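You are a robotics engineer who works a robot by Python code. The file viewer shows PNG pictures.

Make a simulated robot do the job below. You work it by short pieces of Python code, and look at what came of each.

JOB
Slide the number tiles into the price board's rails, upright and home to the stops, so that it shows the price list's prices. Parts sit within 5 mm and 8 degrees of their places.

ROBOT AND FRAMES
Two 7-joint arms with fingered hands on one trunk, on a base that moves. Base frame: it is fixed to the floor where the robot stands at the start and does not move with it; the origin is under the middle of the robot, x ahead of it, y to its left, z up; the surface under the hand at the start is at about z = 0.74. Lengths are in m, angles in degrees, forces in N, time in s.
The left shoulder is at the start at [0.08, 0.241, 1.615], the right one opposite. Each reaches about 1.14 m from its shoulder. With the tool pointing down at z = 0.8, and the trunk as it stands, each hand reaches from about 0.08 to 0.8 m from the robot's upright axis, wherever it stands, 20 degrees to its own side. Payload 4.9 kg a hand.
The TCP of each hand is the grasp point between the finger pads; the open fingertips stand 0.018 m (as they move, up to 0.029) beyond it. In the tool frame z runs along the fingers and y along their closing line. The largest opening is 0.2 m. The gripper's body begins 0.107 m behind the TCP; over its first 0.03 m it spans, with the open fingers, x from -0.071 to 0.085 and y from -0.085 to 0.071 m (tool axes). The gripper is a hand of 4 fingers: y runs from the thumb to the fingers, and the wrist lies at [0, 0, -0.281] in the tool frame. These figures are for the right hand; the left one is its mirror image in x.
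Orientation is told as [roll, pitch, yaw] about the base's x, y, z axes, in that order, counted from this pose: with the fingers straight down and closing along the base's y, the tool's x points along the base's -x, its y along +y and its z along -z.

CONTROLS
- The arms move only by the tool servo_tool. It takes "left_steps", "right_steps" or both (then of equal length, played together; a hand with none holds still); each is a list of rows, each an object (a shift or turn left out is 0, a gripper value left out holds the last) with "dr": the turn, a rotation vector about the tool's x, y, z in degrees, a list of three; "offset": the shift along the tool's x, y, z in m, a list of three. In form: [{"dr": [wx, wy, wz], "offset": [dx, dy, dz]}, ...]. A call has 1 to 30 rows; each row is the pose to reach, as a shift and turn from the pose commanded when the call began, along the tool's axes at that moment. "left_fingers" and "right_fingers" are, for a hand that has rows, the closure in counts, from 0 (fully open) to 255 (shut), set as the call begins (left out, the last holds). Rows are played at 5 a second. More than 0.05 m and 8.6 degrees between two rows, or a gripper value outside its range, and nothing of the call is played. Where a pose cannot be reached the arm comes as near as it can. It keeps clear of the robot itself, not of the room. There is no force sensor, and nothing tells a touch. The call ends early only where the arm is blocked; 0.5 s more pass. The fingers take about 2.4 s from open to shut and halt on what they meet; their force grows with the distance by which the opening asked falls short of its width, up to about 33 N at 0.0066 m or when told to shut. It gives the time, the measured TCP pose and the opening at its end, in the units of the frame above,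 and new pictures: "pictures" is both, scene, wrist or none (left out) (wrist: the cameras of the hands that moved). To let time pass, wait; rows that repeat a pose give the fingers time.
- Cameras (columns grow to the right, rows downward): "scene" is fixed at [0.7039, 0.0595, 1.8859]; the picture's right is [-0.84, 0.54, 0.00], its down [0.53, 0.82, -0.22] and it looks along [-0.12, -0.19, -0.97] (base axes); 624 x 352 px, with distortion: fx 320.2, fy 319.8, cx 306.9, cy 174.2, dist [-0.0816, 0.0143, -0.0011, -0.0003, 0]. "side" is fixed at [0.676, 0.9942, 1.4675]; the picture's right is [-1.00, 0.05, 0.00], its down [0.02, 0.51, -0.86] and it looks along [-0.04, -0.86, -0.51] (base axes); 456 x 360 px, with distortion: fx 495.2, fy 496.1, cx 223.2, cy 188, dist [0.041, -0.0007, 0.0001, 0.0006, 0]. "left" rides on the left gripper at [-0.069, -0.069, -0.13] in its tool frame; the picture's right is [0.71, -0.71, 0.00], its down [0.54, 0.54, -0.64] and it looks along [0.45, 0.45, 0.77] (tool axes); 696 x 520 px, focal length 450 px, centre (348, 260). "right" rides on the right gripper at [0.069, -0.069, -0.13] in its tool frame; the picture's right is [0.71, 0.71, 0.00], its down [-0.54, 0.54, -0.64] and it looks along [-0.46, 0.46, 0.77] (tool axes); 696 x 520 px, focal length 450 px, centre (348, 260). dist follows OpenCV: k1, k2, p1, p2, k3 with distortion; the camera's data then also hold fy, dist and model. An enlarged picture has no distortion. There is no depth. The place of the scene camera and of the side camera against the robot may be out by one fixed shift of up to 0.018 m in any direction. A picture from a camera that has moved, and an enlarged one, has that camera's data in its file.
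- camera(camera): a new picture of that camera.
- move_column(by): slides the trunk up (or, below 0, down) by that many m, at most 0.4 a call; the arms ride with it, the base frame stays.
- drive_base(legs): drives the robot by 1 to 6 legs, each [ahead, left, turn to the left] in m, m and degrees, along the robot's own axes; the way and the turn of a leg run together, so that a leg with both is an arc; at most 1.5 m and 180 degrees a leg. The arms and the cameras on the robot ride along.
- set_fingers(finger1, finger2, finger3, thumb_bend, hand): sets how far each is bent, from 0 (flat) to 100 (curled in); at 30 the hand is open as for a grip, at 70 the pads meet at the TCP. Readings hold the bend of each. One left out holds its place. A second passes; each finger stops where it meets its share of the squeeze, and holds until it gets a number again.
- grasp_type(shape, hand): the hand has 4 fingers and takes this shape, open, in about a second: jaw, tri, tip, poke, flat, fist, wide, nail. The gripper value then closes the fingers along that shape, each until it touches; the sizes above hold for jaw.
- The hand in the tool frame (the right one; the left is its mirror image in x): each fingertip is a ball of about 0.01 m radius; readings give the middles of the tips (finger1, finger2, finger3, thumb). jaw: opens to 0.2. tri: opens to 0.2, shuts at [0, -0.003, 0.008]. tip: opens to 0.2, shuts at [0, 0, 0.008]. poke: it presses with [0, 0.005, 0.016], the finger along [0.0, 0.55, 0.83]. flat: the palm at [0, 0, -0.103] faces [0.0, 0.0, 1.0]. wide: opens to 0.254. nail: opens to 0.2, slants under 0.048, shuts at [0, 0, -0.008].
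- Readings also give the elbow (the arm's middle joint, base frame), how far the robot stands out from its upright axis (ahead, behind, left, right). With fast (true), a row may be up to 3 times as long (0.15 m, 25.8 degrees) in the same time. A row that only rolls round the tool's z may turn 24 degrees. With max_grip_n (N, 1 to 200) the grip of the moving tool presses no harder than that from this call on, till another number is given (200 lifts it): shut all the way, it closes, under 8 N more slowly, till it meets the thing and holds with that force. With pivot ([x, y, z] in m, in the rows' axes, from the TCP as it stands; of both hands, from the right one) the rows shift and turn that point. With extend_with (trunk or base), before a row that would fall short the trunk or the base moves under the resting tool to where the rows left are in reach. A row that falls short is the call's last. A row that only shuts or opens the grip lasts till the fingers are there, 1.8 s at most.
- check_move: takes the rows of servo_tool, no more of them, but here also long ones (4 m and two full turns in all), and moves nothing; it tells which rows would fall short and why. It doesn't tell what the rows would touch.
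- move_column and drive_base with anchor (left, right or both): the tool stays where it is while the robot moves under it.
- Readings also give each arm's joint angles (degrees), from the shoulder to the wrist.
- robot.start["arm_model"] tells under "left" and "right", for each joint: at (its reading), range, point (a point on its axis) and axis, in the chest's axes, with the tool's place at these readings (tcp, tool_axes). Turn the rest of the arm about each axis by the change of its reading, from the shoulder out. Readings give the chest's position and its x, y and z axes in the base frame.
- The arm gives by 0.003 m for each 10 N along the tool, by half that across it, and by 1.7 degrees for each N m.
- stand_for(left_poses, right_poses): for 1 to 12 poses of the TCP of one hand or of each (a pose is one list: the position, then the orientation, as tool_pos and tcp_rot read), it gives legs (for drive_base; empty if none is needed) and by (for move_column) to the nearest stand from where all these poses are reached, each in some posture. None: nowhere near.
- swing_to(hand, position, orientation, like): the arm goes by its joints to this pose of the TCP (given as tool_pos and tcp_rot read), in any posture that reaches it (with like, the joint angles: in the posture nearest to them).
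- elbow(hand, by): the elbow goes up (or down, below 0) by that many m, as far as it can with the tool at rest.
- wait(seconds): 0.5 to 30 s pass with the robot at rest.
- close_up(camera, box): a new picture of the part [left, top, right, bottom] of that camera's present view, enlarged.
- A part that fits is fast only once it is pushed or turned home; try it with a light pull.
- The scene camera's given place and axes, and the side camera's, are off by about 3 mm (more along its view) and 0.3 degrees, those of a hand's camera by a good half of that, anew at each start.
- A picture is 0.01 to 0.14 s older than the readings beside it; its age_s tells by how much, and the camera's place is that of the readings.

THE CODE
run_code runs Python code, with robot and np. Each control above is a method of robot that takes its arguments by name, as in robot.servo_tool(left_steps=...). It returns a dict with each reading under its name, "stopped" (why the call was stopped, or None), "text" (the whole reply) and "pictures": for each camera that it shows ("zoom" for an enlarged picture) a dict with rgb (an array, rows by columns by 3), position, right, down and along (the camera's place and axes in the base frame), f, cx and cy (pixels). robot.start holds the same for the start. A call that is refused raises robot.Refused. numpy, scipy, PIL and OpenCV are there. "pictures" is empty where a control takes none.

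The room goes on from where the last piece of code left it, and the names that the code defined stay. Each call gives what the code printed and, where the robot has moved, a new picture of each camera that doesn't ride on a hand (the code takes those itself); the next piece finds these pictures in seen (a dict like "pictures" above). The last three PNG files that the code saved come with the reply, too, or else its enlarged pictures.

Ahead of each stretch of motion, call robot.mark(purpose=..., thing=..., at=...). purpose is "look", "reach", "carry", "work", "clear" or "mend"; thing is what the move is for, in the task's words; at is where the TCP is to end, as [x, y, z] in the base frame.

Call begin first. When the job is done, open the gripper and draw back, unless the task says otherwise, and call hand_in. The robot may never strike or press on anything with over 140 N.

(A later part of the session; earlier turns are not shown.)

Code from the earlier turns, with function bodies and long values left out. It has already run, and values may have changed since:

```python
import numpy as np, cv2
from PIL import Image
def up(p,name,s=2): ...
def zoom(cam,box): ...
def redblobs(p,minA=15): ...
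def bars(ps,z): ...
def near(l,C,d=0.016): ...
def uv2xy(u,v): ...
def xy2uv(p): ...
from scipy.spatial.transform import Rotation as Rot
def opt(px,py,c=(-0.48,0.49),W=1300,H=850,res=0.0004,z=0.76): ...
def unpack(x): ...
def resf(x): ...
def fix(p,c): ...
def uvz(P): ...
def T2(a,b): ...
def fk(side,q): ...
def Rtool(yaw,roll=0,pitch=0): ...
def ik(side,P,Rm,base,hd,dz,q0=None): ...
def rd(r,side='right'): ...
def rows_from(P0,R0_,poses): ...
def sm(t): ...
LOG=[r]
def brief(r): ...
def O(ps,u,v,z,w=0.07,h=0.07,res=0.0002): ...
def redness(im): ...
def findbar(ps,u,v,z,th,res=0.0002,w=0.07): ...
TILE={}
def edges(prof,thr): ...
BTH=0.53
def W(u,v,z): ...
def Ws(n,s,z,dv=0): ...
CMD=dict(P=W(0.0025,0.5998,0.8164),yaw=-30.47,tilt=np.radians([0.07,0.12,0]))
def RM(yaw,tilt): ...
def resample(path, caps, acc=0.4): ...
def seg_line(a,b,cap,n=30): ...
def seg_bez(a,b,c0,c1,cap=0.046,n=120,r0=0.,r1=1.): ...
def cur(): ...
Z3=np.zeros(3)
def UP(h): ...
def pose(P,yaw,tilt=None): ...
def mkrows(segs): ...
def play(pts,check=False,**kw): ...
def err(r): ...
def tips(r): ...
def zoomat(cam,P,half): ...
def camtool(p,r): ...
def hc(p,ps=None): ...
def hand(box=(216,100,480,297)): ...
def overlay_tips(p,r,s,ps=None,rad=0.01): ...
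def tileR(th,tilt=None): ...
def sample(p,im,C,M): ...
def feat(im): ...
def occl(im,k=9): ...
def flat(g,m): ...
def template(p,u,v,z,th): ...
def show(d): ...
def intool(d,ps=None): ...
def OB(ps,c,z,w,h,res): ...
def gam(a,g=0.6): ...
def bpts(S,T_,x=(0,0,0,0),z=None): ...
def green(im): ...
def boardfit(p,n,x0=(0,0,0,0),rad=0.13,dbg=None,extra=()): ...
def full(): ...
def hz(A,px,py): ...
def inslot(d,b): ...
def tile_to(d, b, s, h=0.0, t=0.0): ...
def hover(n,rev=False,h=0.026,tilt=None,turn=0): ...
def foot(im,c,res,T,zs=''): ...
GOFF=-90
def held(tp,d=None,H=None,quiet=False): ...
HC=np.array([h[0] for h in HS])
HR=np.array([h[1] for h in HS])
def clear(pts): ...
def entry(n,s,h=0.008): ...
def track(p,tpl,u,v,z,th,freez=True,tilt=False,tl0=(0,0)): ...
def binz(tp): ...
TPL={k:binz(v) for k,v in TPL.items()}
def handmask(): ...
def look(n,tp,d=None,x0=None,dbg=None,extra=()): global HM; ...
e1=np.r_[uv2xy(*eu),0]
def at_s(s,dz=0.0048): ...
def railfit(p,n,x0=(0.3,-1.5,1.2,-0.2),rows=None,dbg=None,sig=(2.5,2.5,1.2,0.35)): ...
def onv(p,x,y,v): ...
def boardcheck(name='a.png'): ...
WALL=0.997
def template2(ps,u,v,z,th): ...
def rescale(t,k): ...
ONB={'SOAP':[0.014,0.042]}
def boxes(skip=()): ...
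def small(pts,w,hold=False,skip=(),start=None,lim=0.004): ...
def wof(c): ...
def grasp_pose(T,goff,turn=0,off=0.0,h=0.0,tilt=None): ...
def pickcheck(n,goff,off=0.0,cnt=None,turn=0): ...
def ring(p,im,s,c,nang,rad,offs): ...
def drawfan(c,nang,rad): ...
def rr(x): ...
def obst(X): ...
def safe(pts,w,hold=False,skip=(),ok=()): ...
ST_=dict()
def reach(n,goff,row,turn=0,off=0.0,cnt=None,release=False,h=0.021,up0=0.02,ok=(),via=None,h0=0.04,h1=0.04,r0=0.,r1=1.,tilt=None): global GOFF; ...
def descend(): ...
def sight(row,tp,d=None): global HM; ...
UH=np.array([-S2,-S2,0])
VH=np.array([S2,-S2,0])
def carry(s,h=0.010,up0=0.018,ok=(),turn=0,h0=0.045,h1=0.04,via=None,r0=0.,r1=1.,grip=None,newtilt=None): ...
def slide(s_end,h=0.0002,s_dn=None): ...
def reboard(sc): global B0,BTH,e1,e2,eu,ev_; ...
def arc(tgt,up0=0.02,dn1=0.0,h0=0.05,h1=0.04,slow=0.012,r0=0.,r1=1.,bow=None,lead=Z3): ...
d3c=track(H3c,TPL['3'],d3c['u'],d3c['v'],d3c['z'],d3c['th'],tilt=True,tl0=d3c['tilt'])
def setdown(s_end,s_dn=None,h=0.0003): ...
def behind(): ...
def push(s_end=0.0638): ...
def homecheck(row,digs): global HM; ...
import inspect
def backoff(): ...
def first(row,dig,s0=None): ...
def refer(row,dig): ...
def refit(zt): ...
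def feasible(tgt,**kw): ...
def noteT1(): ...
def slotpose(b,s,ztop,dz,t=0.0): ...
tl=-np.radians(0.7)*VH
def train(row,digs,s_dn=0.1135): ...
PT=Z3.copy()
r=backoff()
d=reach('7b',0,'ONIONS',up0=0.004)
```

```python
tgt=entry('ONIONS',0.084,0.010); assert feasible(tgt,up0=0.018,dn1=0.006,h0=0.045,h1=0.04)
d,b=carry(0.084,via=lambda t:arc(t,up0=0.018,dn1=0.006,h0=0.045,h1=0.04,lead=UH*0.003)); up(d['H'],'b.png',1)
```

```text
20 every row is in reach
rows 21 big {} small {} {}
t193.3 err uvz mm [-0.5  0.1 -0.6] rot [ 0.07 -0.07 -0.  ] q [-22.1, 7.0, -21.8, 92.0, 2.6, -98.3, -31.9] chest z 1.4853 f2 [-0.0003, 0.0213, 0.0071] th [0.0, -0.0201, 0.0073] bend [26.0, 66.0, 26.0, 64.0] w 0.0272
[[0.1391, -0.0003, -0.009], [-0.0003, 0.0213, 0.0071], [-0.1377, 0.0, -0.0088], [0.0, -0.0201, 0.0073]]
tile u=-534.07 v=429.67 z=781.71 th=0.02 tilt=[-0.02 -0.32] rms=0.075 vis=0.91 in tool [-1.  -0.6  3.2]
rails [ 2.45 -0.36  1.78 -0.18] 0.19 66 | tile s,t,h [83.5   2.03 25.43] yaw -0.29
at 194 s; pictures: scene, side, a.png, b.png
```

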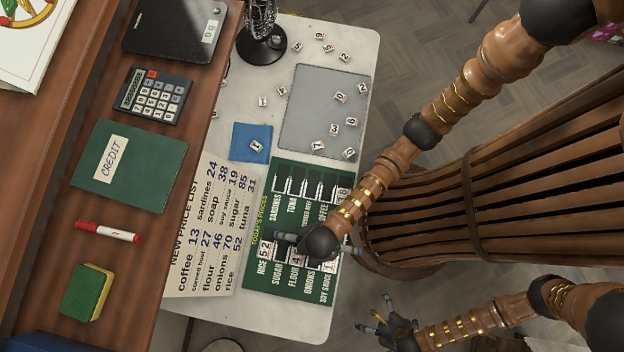

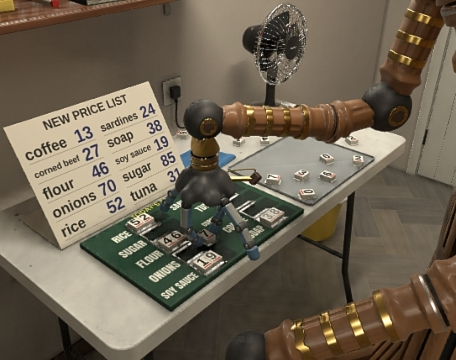

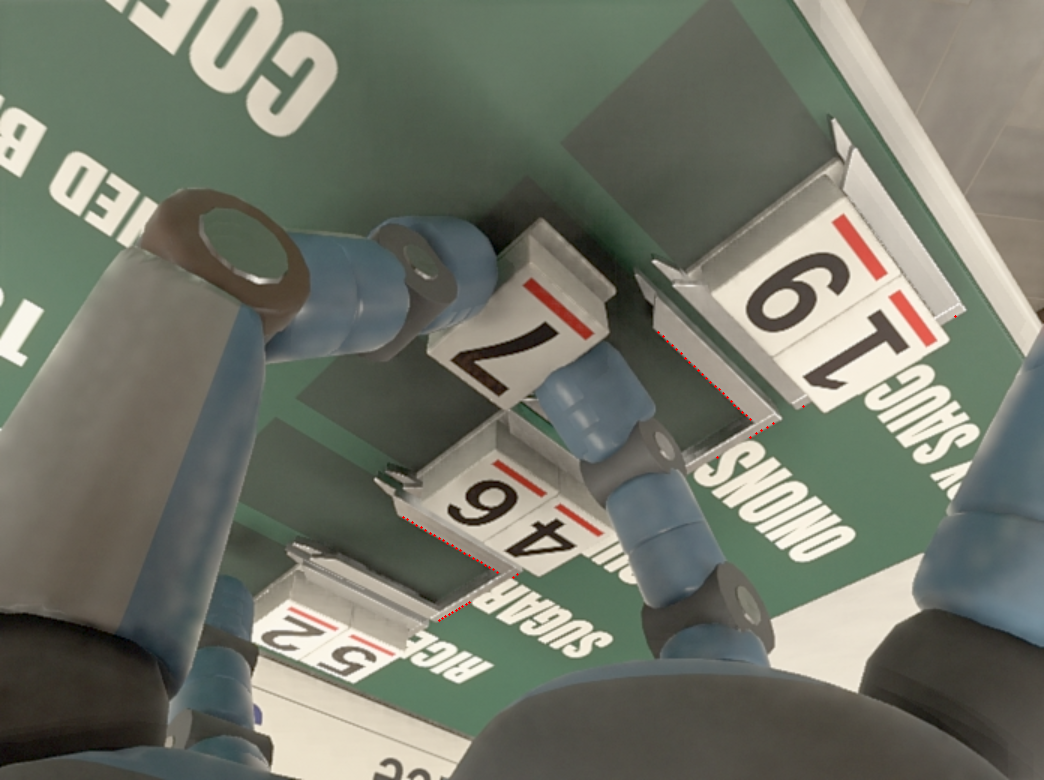

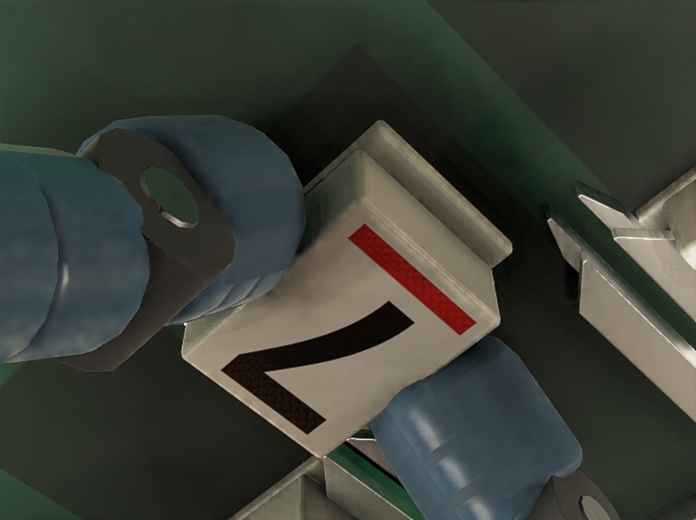

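```python
setdown(0.0815); noteT1(); print(pickcheck('0a',-90))
assert feasible(grasp_pose(TILE['0a'],-90,0,0,0.021),up0=0.02,h0=0.04,h1=0.04)
d=reach('0a',-90,'ONIONS',release=True); up(d['H'],'b.png',1); descend(); up(ST_['d']['H'],'c.png',1)
```

```text
t195.0 err uvz mm [-1.5  0.6 -0.2] rot [ 0.07 -0.07 -0.3 ] q [-22.3, 7.1, -21.9, 90.8, 2.6, -97.2, -31.6] chest z 1.4853 f2 [-0.0003, 0.0213, 0.0071] th [0.0, -0.0201, 0.0073] bend [11.0, 66.0, 9.0, 64.0] w 0.1262
tile u=-536.09 v=427.67 z=772.92 th=0.31 tilt=[-0.07 -0.28] rms=0.076 vis=0.91 in tool [-1.1 -0.6  3.3]
rails [ 2.45 -0.51  1.55  0.03] 0.17 65 | tile s,t,h [81.47  0.15 16.88] yaw -0.22
ONIONS (np.float64(0.08146971281312772), np.float64(0.00014663805955675632))
({}, {})
18 every row is in reach
rows 17 big {} small {}
t200.7 err uvz mm [-1.6  0.3 -1.1] rot [-0.05 -0.13  0.07] q [16.4, -16.6, 16.2, 114.6, 4.7, -98.5, 1.8] chest z 1.4842 f2 [0.0, 0.0318, 0.0071] th [0.0002, -0.0321, 0.0081] bend [0.0, 61.0, 0.0, 61.0] w 0.0435 [0.1467, -0.0011, -0.0133]
tile u=19.63 v=450.78 z=760.92 th=-19.09 tilt=[-0.48 -0.13] rms=0.064 vis=0.91 in tool [-0.4 -1.1 23.9]
against the map 0.0 -1.1 1.1 -0.3
t201.6 err uvz mm [-1.2 -0.3 -1.5] rot [ 0.04 -0.09 -0.11] q [16.5, -16.8, 16.0, 111.8, 4.7, -95.6, 2.3] chest z 1.4843 f2 [0.0, 0.0318, 0.0071] th [0.0002, -0.0321, 0.0081] bend [0.0, 61.0, 0.0, 61.0] w 0.0432
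tile u=19.56 v=451.77 z=761.96 th=-18.83 tilt=[-0.21 -0.16] rms=0.056 vis=0.91 in tool [0.4 0.9 2.8]
at 202 s; pictures: scene, side, a.png, b.png, c.png
```

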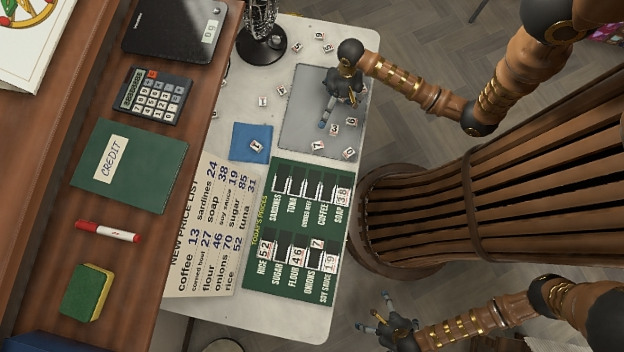

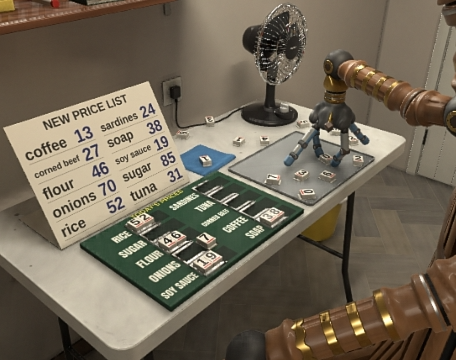

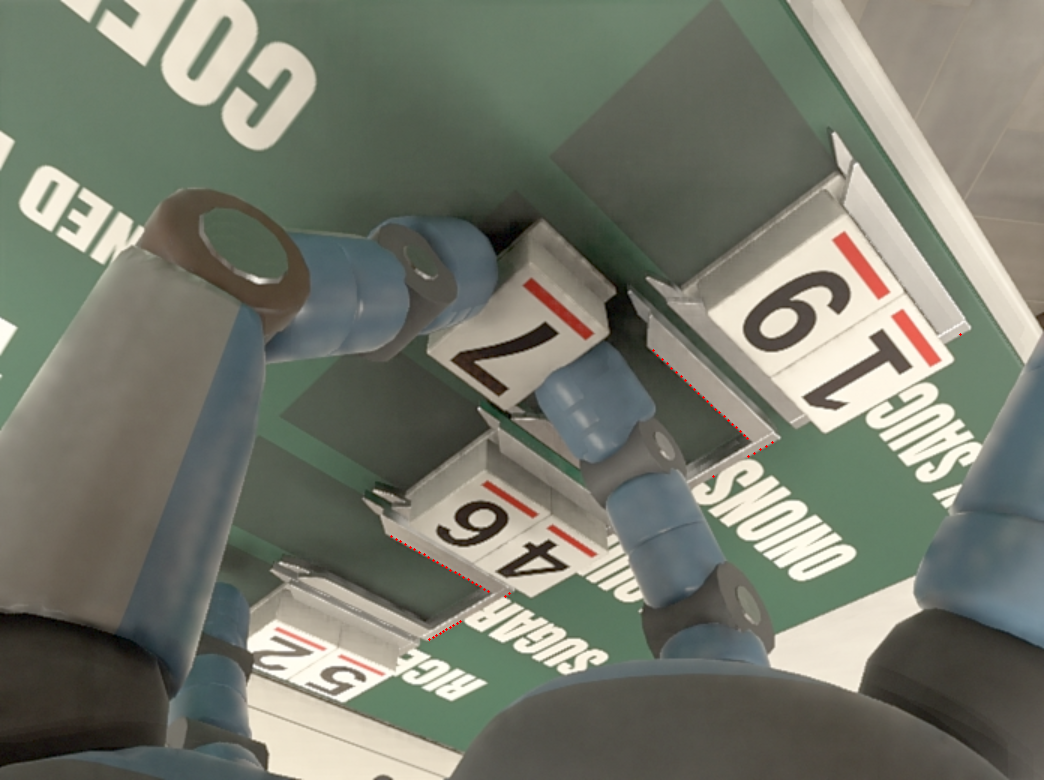

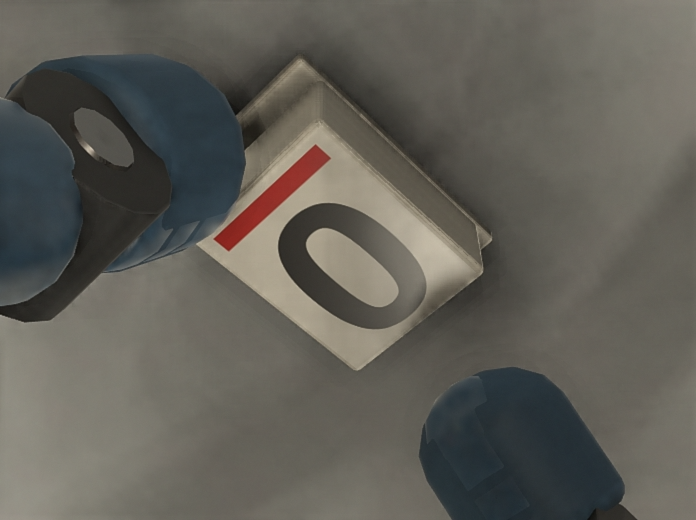

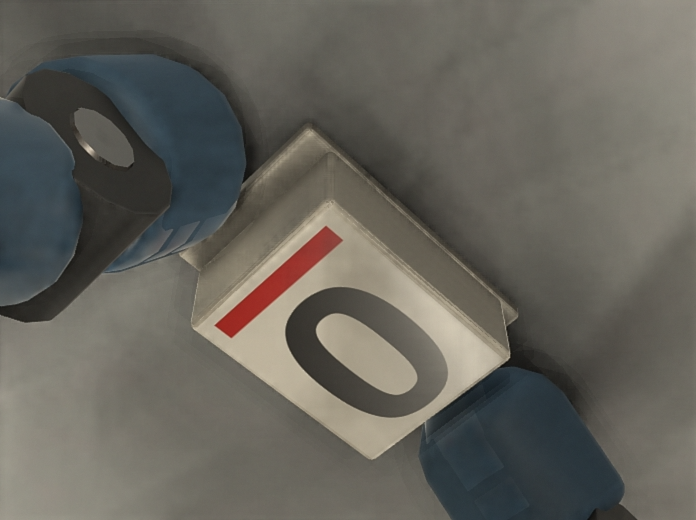

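```python
assert feasible(entry('ONIONS',0.115,0.010),up0=0.018,dn1=0.006,h0=0.045,h1=0.04)
d,b=carry(0.115); up(d['H'],'b.png',1)
refer('ONIONS','7')
```

```text
16 every row is in reach
rows 17 big {} small {} {}
t205.5 err uvz mm [-2.7  0.9 -0.8] rot [-0.07 -0.07 -0.  ] q [-9.5, 4.2, -32.3, 95.6, 2.1, -99.0, 56.0] chest z 1.4841 f2 [-0.0002, 0.0253, 0.008] th [0.0003, -0.0246, 0.0085] bend [26.0, 64.0, 23.0, 63.0] w 0.0332
[[0.1397, 0.0001, -0.0103], [-0.0002, 0.0253, 0.008], [-0.1397, 0.0005, -0.0106], [0.0003, -0.0246, 0.0085]]
tile u=-504.48 v=428.38 z=782.39 th=0.24 tilt=[-0.44 -0.98] rms=0.057 vis=0.91 in tool [ 0.8 -0.5  2.5]
rails [ 2.66 -1.24  1.03 -0.03] 0.08 41 | tile s,t,h [112.88   1.33  26.86] yaw -0.23
first tile 7 s,t,h [ 8.211e+01 -6.000e-02  1.708e+01] yaw -0.6 rms 0.074 vis 0.91
board from first tile [ 3.3  -1.45  1.71  0.  ] held tile [112.25   1.53  26.17]
at 207 s; pictures: scene, side, a.png, b.png, c.png
```

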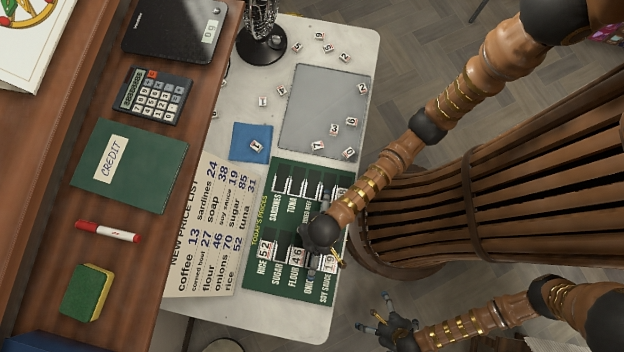

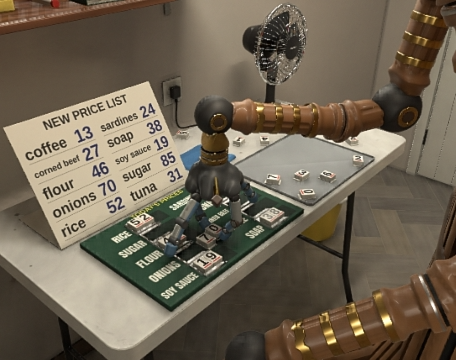

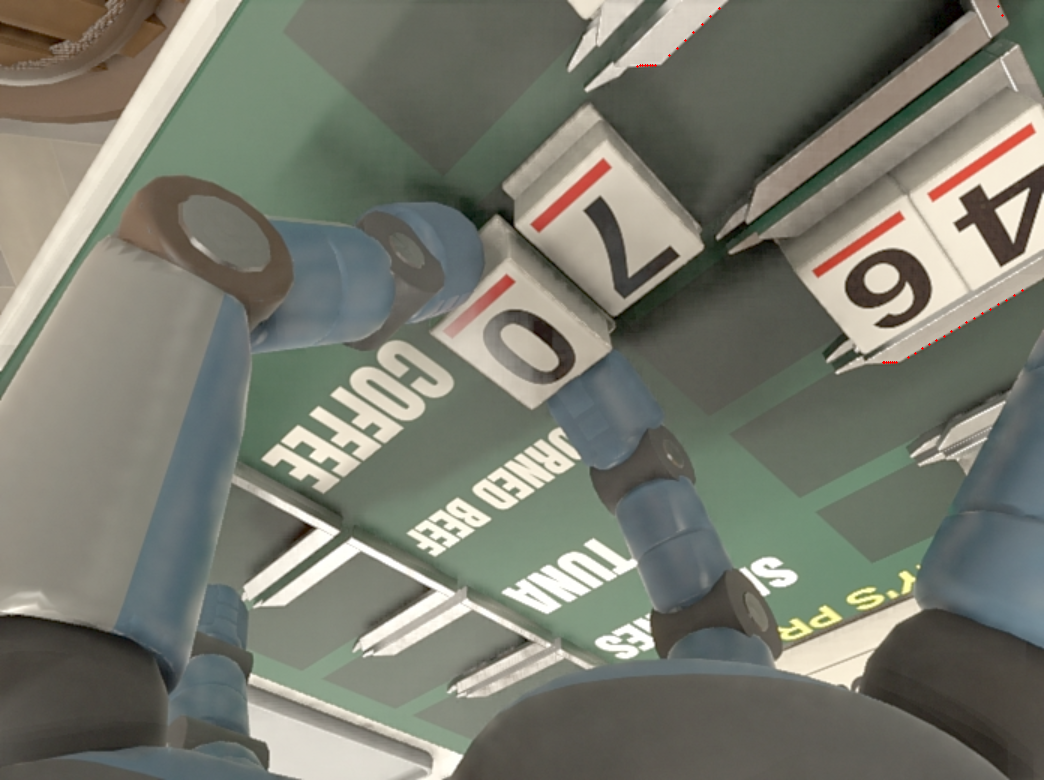

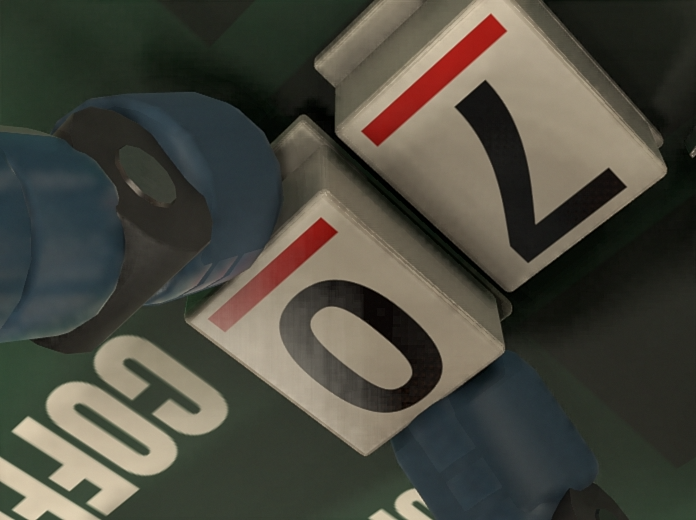

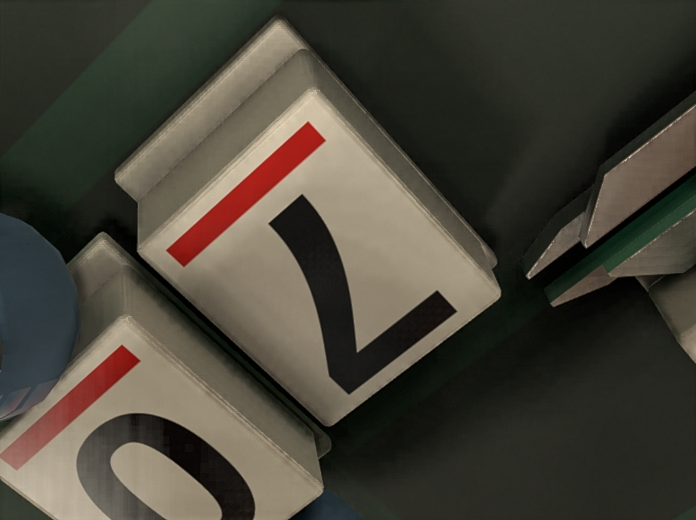

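```python
train('ONIONS','70',s_dn=0.112)
```

```text
t208.7 err uvz mm [-0.8 -0.1  1.2] rot [-0.21 -0.21 -0.06] q [-12.1, 7.4, -33.5, 91.2, 3.9, -97.1, 59.7] chest z 1.4854 f2 [-0.0002, 0.0253, 0.008] th [0.0003, -0.0246, 0.0085] bend [0.0, 64.0, 2.0, 63.0] w 0.1286
tile u=-535.22 v=426.56 z=772.96 th=0.55 tilt=[-0.53 -0.79] rms=0.055 vis=0.91 in tool [ 0.8 -0.6  2.5]
rails [ 1.37 -0.82  0.39  0.09] 0.09 64 | tile s,t,h [83.41 -0.68 18.07] yaw -0.04
first tile 7 s,t,h [55.33 -0.06 17.49] yaw -0.2 rms 0.07 vis 0.91
refit [ 1.46 -1.25  1.33  0.05] 0.51 64 tile [83.33 -0.25 17.13] -0.01
t210.8 err uvz mm [-0.1  0.4  1.4] rot [ 0.   -0.28  0.2 ] q [-9.5, 3.6, -31.9, 95.3, 1.8, -97.9, 55.5] chest z 1.4854 f2 [0.0006, 0.0317, 0.0081] th [-0.0002, -0.0323, 0.0078] bend [0.0, 61.0, 0.0, 61.0] w 0.045
tile u=-535.65 v=425.71 z=772.15 th=0.33 tilt=[-0.93 -0.14] rms=0.048 vis=0.91 in tool [31.4 -1.1  4.7]
rails [ 1.11 -2.67  1.27 -0.05] 0.09 18 | tile s,t,h [83.26  0.35 16.38] yaw -0.12
refit [ 1.11 -2.62  1.25 -0.02] 0.11 18 tile [83.26  0.28 16.39] -0.16
t213.7 err uvz mm [1.4 0.4 1.4] rot [-0.21 -0.21  0.2 ] q [-14.2, 9.8, -33.9, 88.8, 5.2, -96.7, 62.3] chest z 1.4854 [[0.1441, -0.0002, -0.0124], [-0.0016, 0.0132, 0.0066], [-0.146, 0.0002, -0.0123], [0.0006, -0.0125, 0.008]]
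rails [ 0.25 -1.65  1.43 -0.05] 0.14 70
7 s,t,h [14.4   1.7  16.84] yaw -0.5 rms 0.07
0 s,t,h [42.54  1.64 16.84] yaw -0.2 rms 0.041
at 214 s; pictures: scene, side, b.png, c.png, a.png
```

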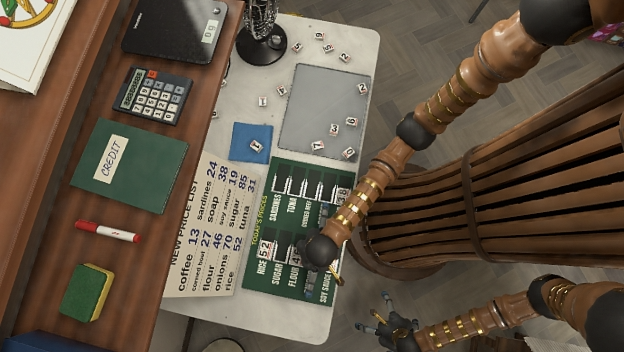

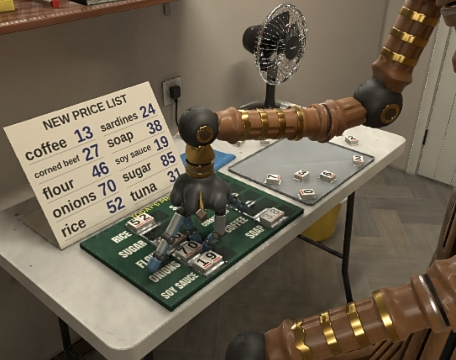

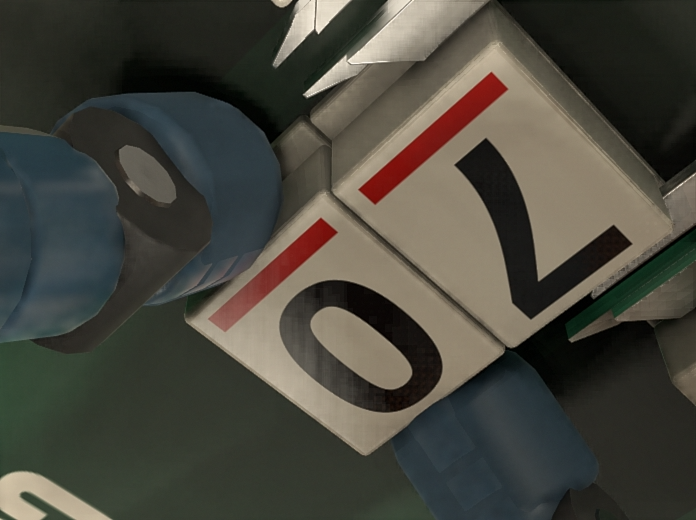

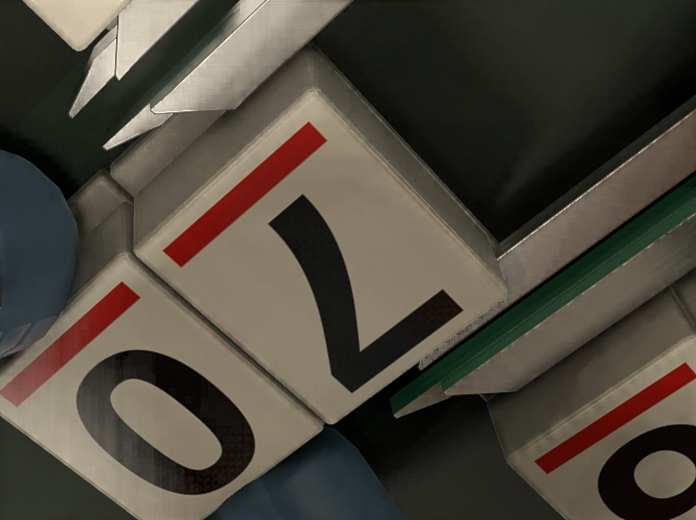

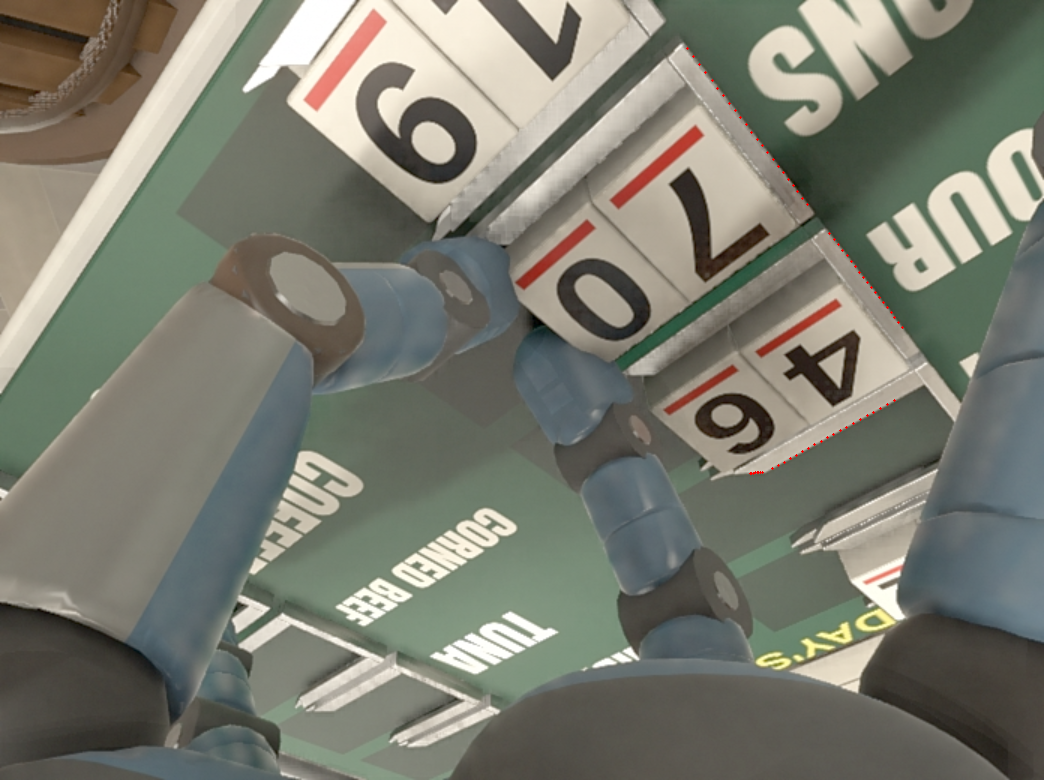

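```python
print(WALL); print(np.c_[HC,HR].round(3))
T=TILE['8b']
def cl(g):
    X=g[0]+HC@RM(g[1],g[2]).T; o={}
    for k,dd in obst(X).items():
        j=(dd-HR).argmin()
        if (dd-HR)[j]<0.04: o[k]=(round(float((dd-HR)[j])*1000,1),int(j))
    return o
y=-110; Rt=Rtool(y); print('tool x uv',xy2uv(Rt[:,0]).round(2),'tool y uv',xy2uv(Rt[:,1]).round(2))
for ax in (0,3,5):
  for ay in (0,3,5):
    # lean of the top: ax toward the thumb, ay toward -wall along the idle fingers
    lean=-Rt[:,1]*np.radians(ax)+Rt[:,0]*np.radians(ay); tl=np.cross([0,0,1],lean)
    print(ax,ay,cl(grasp_pose(T,90,-360,0,0,tl)))
sdz=zoomat('side',W(-0.10,0.93,0.81),50); up(sdz,'a.png',2)
```

```text
0.997
[[-0.146  0.    -0.013  0.014]
 [ 0.146  0.    -0.013  0.014]
 [-0.135  0.    -0.035  0.014]
 [ 0.135  0.    -0.035  0.014]
 [-0.105  0.    -0.068  0.015]
 [ 0.105  0.    -0.068  0.015]
 [-0.06   0.    -0.11   0.02 ]
 [ 0.06   0.    -0.11   0.02 ]
 [ 0.    -0.03   0.007  0.012]
 [ 0.     0.03   0.007  0.012]
 [ 0.    -0.045 -0.012  0.013]
 [ 0.     0.045 -0.012  0.013]
 [ 0.    -0.06  -0.05   0.015]
 [ 0.     0.06  -0.05   0.015]
 [ 0.    -0.055 -0.11   0.02 ]
 [ 0.     0.055 -0.11   0.02 ]
 [ 0.     0.    -0.135  0.072]
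 [ 0.     0.    -0.19   0.045]
 [ 0.     0.    -0.24   0.045]
 [ 0.     0.    -0.281  0.058]
 [ 0.078 -0.078 -0.14   0.025]]
tool x uv [-0.91 -0.42] tool y uv [-0.42  0.91]
0 0 {'wall': (9.7, 0), 'plug': (-18.7, 16)}
0 3 {'wall': (10.0, 0), 'plug': (-13.6, 16)}
0 5 {'wall': (10.4, 0), 'plug': (-9.9, 16)}
3 0 {'wall': (10.3, 0), 'plug': (-13.5, 16)}
3 3 {'wall': (10.8, 0), 'plug': (-8.7, 16)}
3 5 {'wall': (11.3, 0), 'plug': (-5.4, 16)}
5 0 {'wall': (10.7, 0), 'plug': (-9.8, 16)}
5 3 {'wall': (11.4, 0), 'plug': (-5.3, 16)}
5 5 {'wall': (11.9, 0), 'plug': (-2.1, 16)}
at 214 s; pictures: a.png
```

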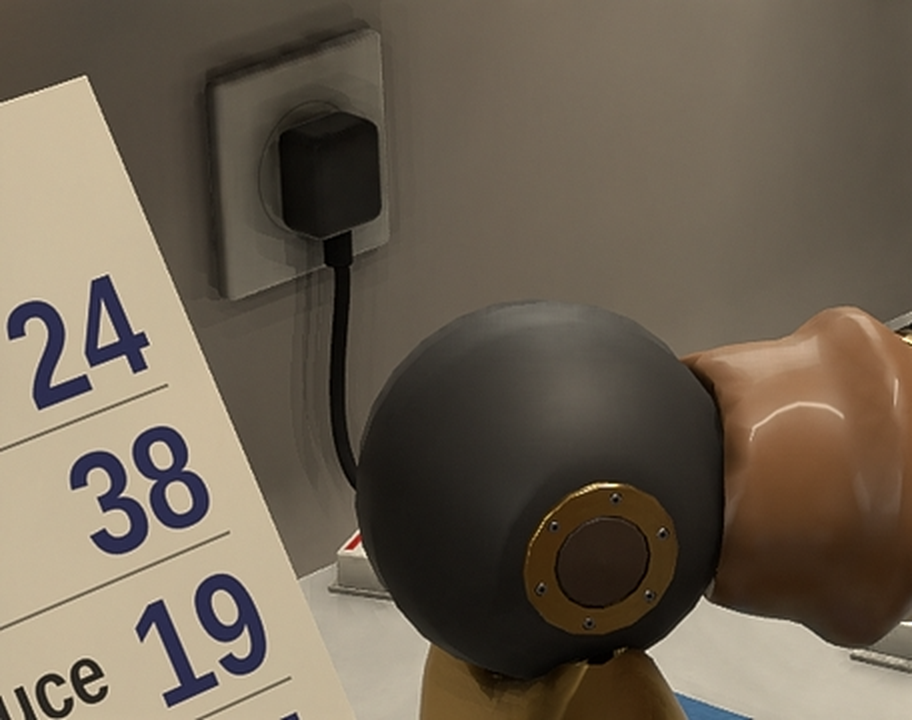

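```python
def leantilt(y,ax,ay):
    Rt=Rtool(y); return np.cross([0,0,1],-Rt[:,1]*np.radians(ax)+Rt[:,0]*np.radians(ay))
def rakepose(T,D,h,tl,goff=90,turn=-360):
    g=grasp_pose(T,goff,turn,0,h,tl); return pose(g[0]-Rtool(g[1])[:,1]*D,g[1],tl)
for D in (0.02,0.027,0.033):
    for ay in (0,3,4):
        g=rakepose(T,D,0,leantilt(-110,0,ay)); print(D,ay,cl(g),small([g],0.032+D,skip=('8b',),start=(g[0]+UP(0.03),g[1],g[2]),lim=0.015))
tl8=leantilt(-110,0,3); D8=0.028; c8=int(round(255*(1-(0.032+D8-0.01)/0.1))); print(c8)
a=cur(); back=pose(a[0]+e1*0.004+UP(0.016),a[1]); tgt=rakepose(T,D8,0.021,tl8)
sv=dict(CMD); CMD.update(P=back[0])
segs=seg_bez(back,tgt,UP(0.07)+UH*0.22+VH*0.0,UP(0.06)-VH*0.20+UH*0.03); pts=mkrows(segs)
print(len(pts),clear(pts),small(pts[2:],0.06,start=pts[1],lim=0.01)); CMD.update(sv)
print(play([back]+pts,check=True)[:300])
for p in pts[::2]: print(uvz(p[0]),round(p[1]))
```

```text
0.02 0 {'wall': (27.8, 0), 'plug': (-3.0, 16)} {'3c': (0.6, 'idle', 1)}
0.02 3 {'wall': (28.2, 0), 'plug': (1.0, 16)} {'3c': (4.6, 'idle', 1)}
0.02 4 {'wall': (28.3, 0), 'plug': (2.5, 16)} {'3c': (6.3, 'idle', 1), 'cloth': (14.5, 'idle', 1)}
0.027 0 {'wall': (34.1, 0), 'plug': (3.0, 16)} {'3c': (-3.7, 'idle', 1)}
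0.027 3 {'wall': (34.5, 0), 'plug': (6.7, 16)} {'3c': (1.5, 'idle', 1), 'cloth': (10.8, 'idle', 1)}
0.027 4 {'wall': (34.7, 0), 'plug': (8.1, 16)} {'3c': (3.6, 'idle', 1), 'cloth': (9.1, 'idle', 1)}
0.033 0 {'wall': (39.6, 0), 'plug': (8.2, 16)} {'3c': (-5.9, 'idle', 1), 'cloth': (13.8, 'idle', 1)}
0.033 3 {'wall': (40.0, 0), 'plug': (11.7, 16)} {'3c': (0.4, 'idle', 1), 'cloth': (7.2, 'idle', 1)}
0.033 4 {'plug': (13.0, 16)} {'3c': (2.7, 'idle', 1), 'cloth': (5.2, 'idle', 1)}
128
18 {'sign': (0.041, 14), 'wall': (0.035, 18), 'plug': (0.011, 18), 'shelf': (0.04, 13)} {'8b': (9.1, 'f2', 15)}
every row is in reach
right fingertips at the last pose, as now bent (base frame): [[0.776, -0.391, 0.786], [0.738, -0.534, 0.774], [0.676, -0.664, 0.802], [0.713, -0.524, 0.774]]
[-0.5425  0.4254  0.795 ] -134
[-0.4775  0.4347  0.8125] -134
[-0.3951  0.4663  0.8278] -131
[-0.3203  0.5151  0.8352] -127
[-0.2551  0.5766  0.8358] -123
[-0.2011  0.648   0.8302] -118
[-0.1609  0.7272  0.8187] -114
[-0.1387  0.8122  0.8012] -111
[-0.1379  0.8779  0.7838] -110
at 214 s; pictures: scene, side
```

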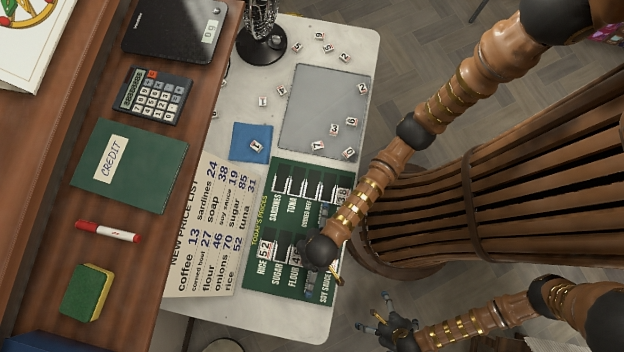

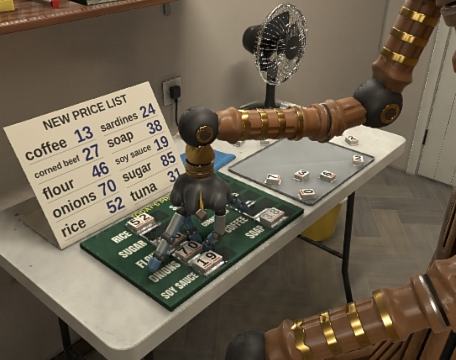

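```python
print([k for k in LOG[-1].keys()])
for r in LOG:
    P=np.array(r['right_tool_pos']) if 'right_tool_pos' in r else rd(r)[0]
    if uvz(P)[1]>0.7: print(r['time'],uvz(P),'elbow',uvz(np.array(r['right_elbow'])),r['right_joint angles'])
```

```text
['stopped', 'text', 'time', 'left_tool_pos', 'left_tcp_rot', 'left_gripper_width', 'left_shape', 'left_bend', 'left_fingertips', 'left_joint angles', 'left_elbow', 'right_tool_pos', 'right_tcp_rot', 'right_gripper_width', 'right_shape', 'right_bend', 'right_fingertips', 'right_joint angles', 'right_elbow', "right joints allow a turn about the tool's z of", 'trunk travel left (down, up)', 'robot x, y, heading', 'stands out', 'chest position', 'chest axes', 'pictures', 'cmd']
57.9 [-0.1315  0.7574  0.7876] elbow [-0.1006  0.3432  1.0826] [21.1, 20.9, -11.8, 73.4, 4.3, -93.9, -78.2]
61.2 [-0.1296  0.7571  0.782 ] elbow [-0.1232  0.3377  1.0809] [11.2, 20.4, 2.8, 73.1, -0.8, -93.4, 7.3]
62.3 [-0.131   0.7554  0.7617] elbow [-0.1241  0.34    1.0805] [11.0, 20.6, 2.9, 69.9, -0.8, -90.6, 8.1]
63.6 [-0.131   0.7553  0.7616] elbow [-0.1213  0.3403  1.082 ] [11.0, 20.5, 2.9, 70.0, -0.8, -90.5, 8.1]
95.1 [-0.0822  0.8368  0.7816] elbow [-0.1254  0.4274  1.1353] [10.1, 33.8, 14.2, 52.9, -7.8, -85.7, -28.1]
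96.2 [-0.0827  0.8328  0.7603] elbow [-0.125   0.4282  1.1364] [10.4, 34.0, 13.9, 49.4, -7.8, -82.7, -28.8]
at 214 s; pictures: none, as the robot has not moved
```

```python
tl8=leantilt(-110,0,3.5); D8=0.025; c8=int(round(255*(1-(0.032+D8-0.01)/0.1))); T=TILE['8b']
r=backoff(); tgt=rakepose(T,D8,0.022,tl8)
pts=mkrows(seg_bez(cur(),tgt,UP(0.08)+UH*0.22,UP(0.07)-VH*0.19+UH*0.03)); safe(pts[2:],0.032+D8,ok=('board',))
robot.mark(purpose='reach',thing='number tile 8 for SUGAR',at=list(tgt[0]-UP(0.022)))
r=play(pts,right_fingers=c8); GOFF=90; ST_.update(n='8b',goff=90,turn=-360,off=0.0,cnt=c8,row='SUGAR',tilt=tl8); print(err(r),tips(r),r['right_fingertips'],uvz(np.array(r['right_elbow'])))
d=held(TPL['8'],dict(T),H=hand((240,120,504,317))); ST_['d']=d; up(d['H'],'b.png',1)
F8=full(); Image.fromarray(cv2.resize(gam(np.asarray(F8['rgb'])),None,fx=1.5,fy=1.5)).save('a.png')
up(zoomat('side',W(-0.10,0.90,0.83),60),'c.png',2)
```

```text
rows 16 big {'sign': (0.038, 12), 'wall': (0.033, 16), 'plug': (0.009, 16), 'shelf': (0.032, 10)} small {}
t219.4 err uvz mm [-2.3  1.8  2.3] rot [ 0.1  -0.03  0.18] q [14.3, 44.1, -9.7, 34.2, 3.7, -76.7, -18.6] chest z 1.4858 f2 [-0.0004, 0.058, 0.0083] th [-0.0004, -0.057, 0.008] bend [0.0, 51.0, 0.0, 51.0] w 0.0939 [[0.1441, -0.0002, -0.0124], [-0.0004, 0.058, 0.0083], [-0.146, 0.0002, -0.0123], [-0.0004, -0.057, 0.008]] [-0.1208  0.4852  1.194 ]
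tile u=-149.97 v=910.29 z=754.63 th=204.69 tilt=[0.4  0.05] rms=0.055 vis=0.96 in tool [ 1.6 23.3 27.6]
at 219 s; pictures: scene, side, b.png, a.png, c.png
```

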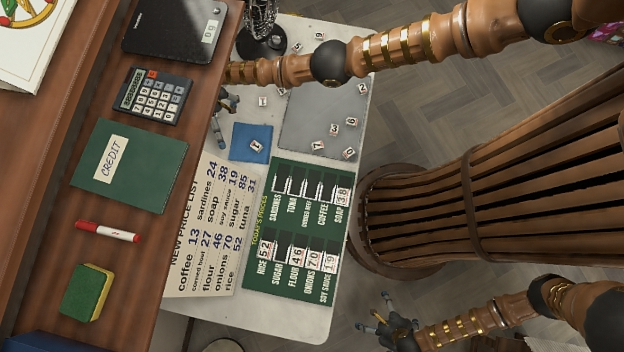

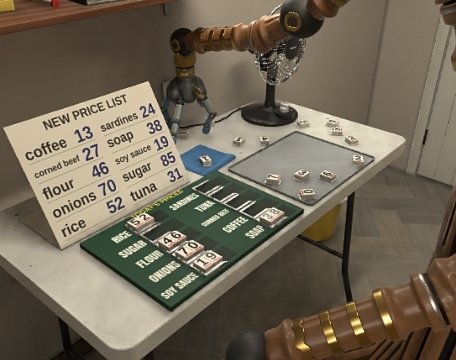

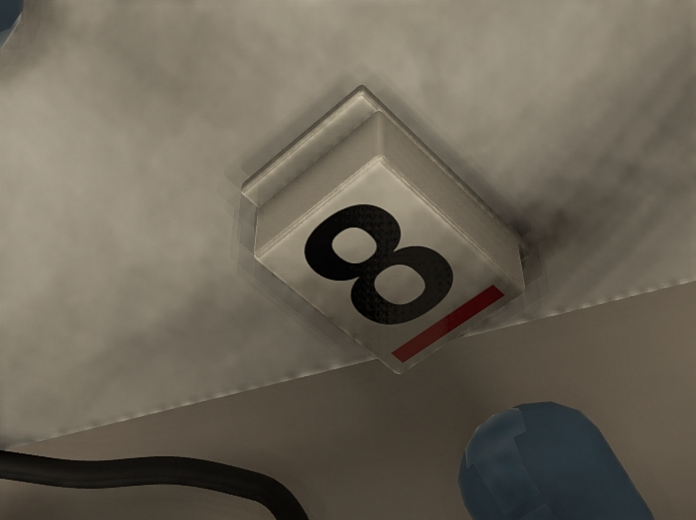

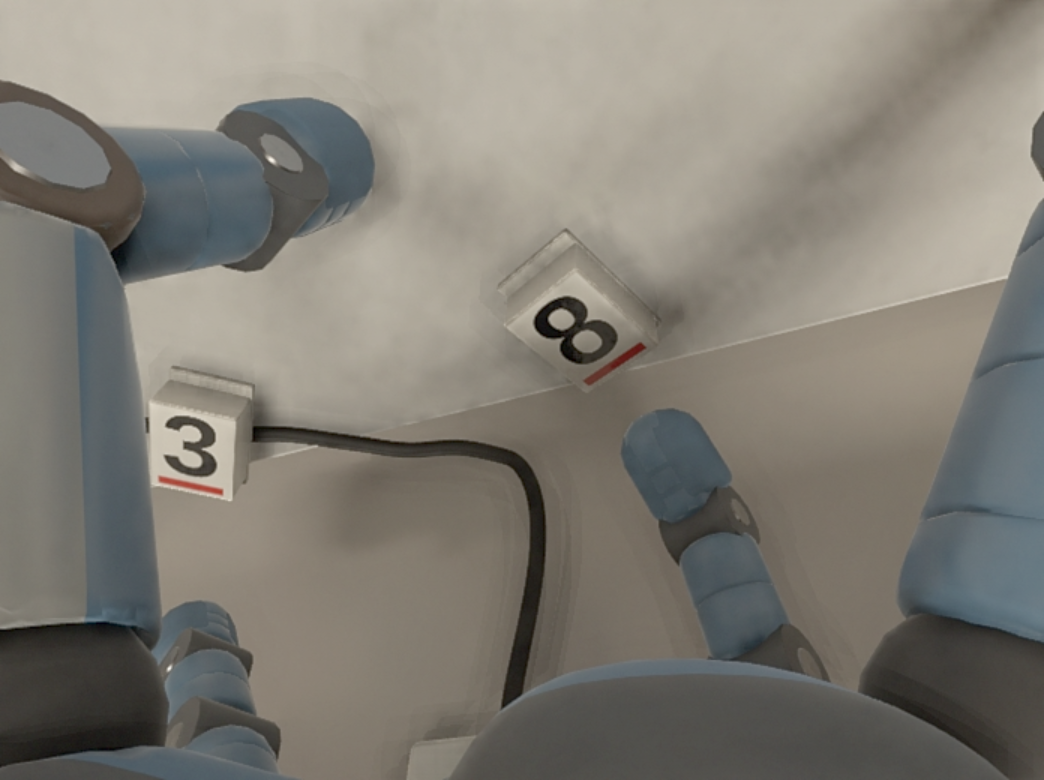

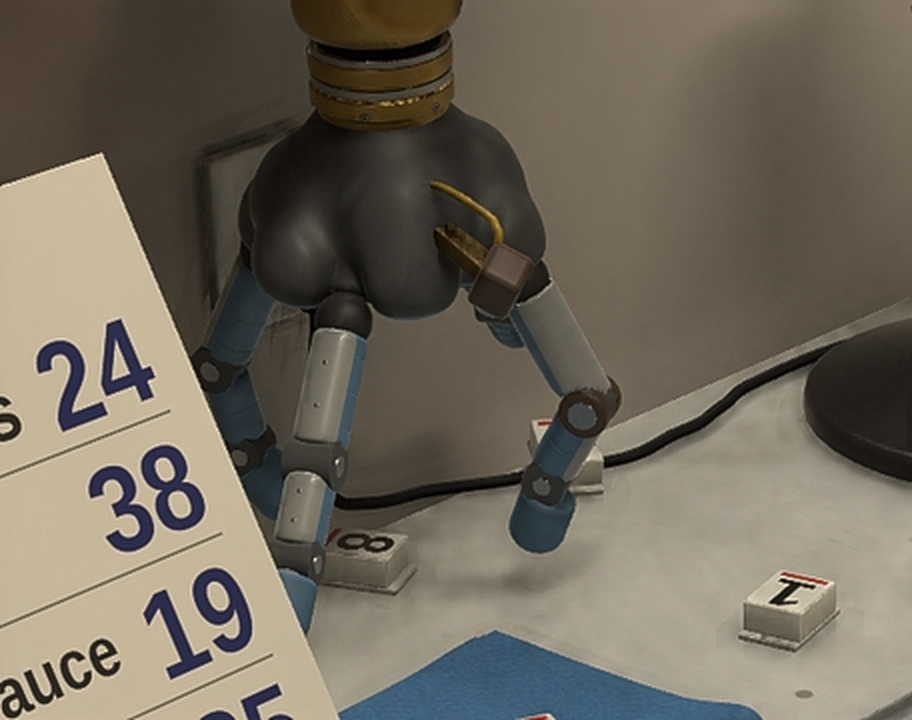

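```python
H3=hc(zoom('right',[60,220,260,370])); up(H3,'a.png',1)
print({k:v for k,v in d3c.items() if k!='H'})
d3=track(H3,TPL['3'],d3c['u'],d3c['v'],d3c['z'],d3c['th'],tilt=True,tl0=d3c['tilt']); print(show(d3))
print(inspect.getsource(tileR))
d=ST_['d']; T8=dict(d); T8['z']=0.75*d['z']+0.25*0.7563
g=rakepose(T8,D8-0.002,0.0003,tl8); print(cl(g)); tipw=g[0]+RM(g[1],g[2])@np.array([-0.146,0,-0.0123]); print('idle tip',uvz(tipw))
M=tileR(d3['th'],d3['tilt']); C3=W(d3['u'],d3['v'],d3['z']); q=M.T@(tipw-C3); print('in tile frame',q.round(4),'dist',np.linalg.norm(np.maximum(np.array([abs(q[0])-0.014,abs(q[1])-0.018,q[2]]),0))-0.011)
for x in(-.014,.014):
    for y in(-.018,.018): print(uvz(C3+M@np.array([x,y,0])))
```

```text
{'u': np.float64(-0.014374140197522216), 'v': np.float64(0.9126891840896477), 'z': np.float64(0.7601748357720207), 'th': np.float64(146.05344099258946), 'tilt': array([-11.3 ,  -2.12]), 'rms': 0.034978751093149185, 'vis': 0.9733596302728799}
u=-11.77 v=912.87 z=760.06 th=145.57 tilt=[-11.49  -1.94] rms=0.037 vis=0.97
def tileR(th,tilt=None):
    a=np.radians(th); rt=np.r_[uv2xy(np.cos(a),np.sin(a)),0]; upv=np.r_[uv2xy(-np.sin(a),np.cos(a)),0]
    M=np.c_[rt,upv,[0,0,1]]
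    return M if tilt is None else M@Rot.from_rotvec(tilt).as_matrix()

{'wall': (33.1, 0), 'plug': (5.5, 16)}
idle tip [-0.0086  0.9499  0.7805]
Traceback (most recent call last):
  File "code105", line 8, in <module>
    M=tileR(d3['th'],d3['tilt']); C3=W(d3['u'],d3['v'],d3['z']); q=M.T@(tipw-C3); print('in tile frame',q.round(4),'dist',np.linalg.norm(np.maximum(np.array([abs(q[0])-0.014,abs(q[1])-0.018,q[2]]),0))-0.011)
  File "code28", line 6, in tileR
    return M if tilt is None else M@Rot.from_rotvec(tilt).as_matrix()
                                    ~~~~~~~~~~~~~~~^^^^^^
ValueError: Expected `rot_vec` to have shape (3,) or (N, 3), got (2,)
at 219 s; pictures: a.png
```

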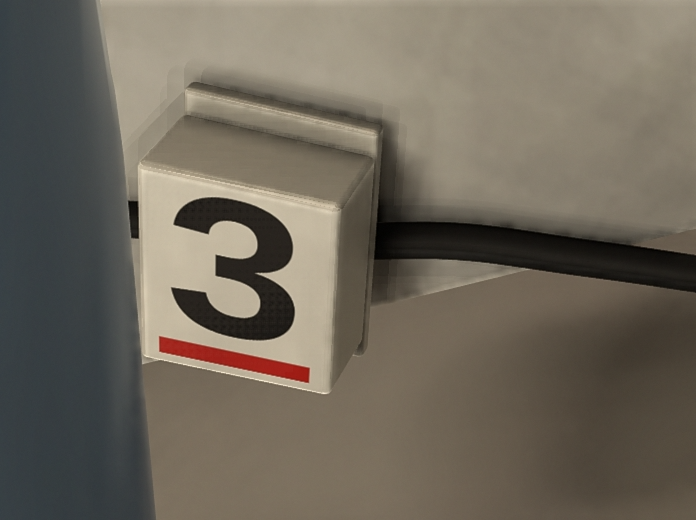

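```python
d3c_b={k:v for k,v in d3.items()}
r=play(mkrows(seg_line(cur(),g,0.008))); print(err(r),tips(r))
d=held(TPL['8'],ST_['d'],H=hand((240,120,504,317))); q=intool(d)*1000; ST_['d']=d; up(d['H'],'b.png',1)
assert d['rms']<0.16 and 2.2<q[2]<5.6 and abs(q[0])<2.2, 'not lined up'
r=play([cur()],right_fingers=204); print(err(r),tips(r),r['right_fingertips'])
H=hand(); up(H,'c.png',1); C=CMD['P']+RM(CMD['yaw'],CMD['tilt'])@np.array([q[0]/1000,0.005,q[2]/1000]); uv=xy2uv(C)
d=held(TPL['8'],dict(u=uv[0],v=uv[1],z=d['z'],th=d['th']),H=H); ST_['d']=d
```

```text
t220.8 err uvz mm [-0.5 -0.3  0.8] rot [ 0.19 -0.05 -0.09] q [13.4, 47.6, -9.4, 23.7, 4.0, -69.9, -18.5] chest z 1.4858 f2 [-0.0004, 0.058, 0.0083] th [-0.0004, -0.057, 0.008] bend [0.0, 51.0, 0.0, 51.0] w 0.0941
tile u=-151.32 v=910.55 z=756.32 th=204.87 tilt=[0.51 0.25] rms=0.045 vis=0.96 in tool [ 1.3 23.8  3. ]
t221.5 err uvz mm [-0.2 -0.6  1.1] rot [ 0.23  0.04 -0.1 ] q [13.4, 47.8, -9.4, 23.5, 4.0, -69.9, -18.5] chest z 1.4858 f2 [0.0011, 0.0429, 0.0082] th [-0.0001, -0.04, 0.0081] bend [0.0, 57.0, 0.0, 58.0] w 0.0627 [[0.1441, -0.0002, -0.0124], [0.0011, 0.0429, 0.0082], [-0.146, 0.0002, -0.0123], [-0.0001, -0.04, 0.0081]]
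tile u=-142.39 v=893.32 z=753.32 th=197.01 tilt=[ 6.11 -5.72] rms=0.475 vis=0.96 in tool [0.6 4.4 6. ]
at 222 s; pictures: scene, side, b.png, c.png
```

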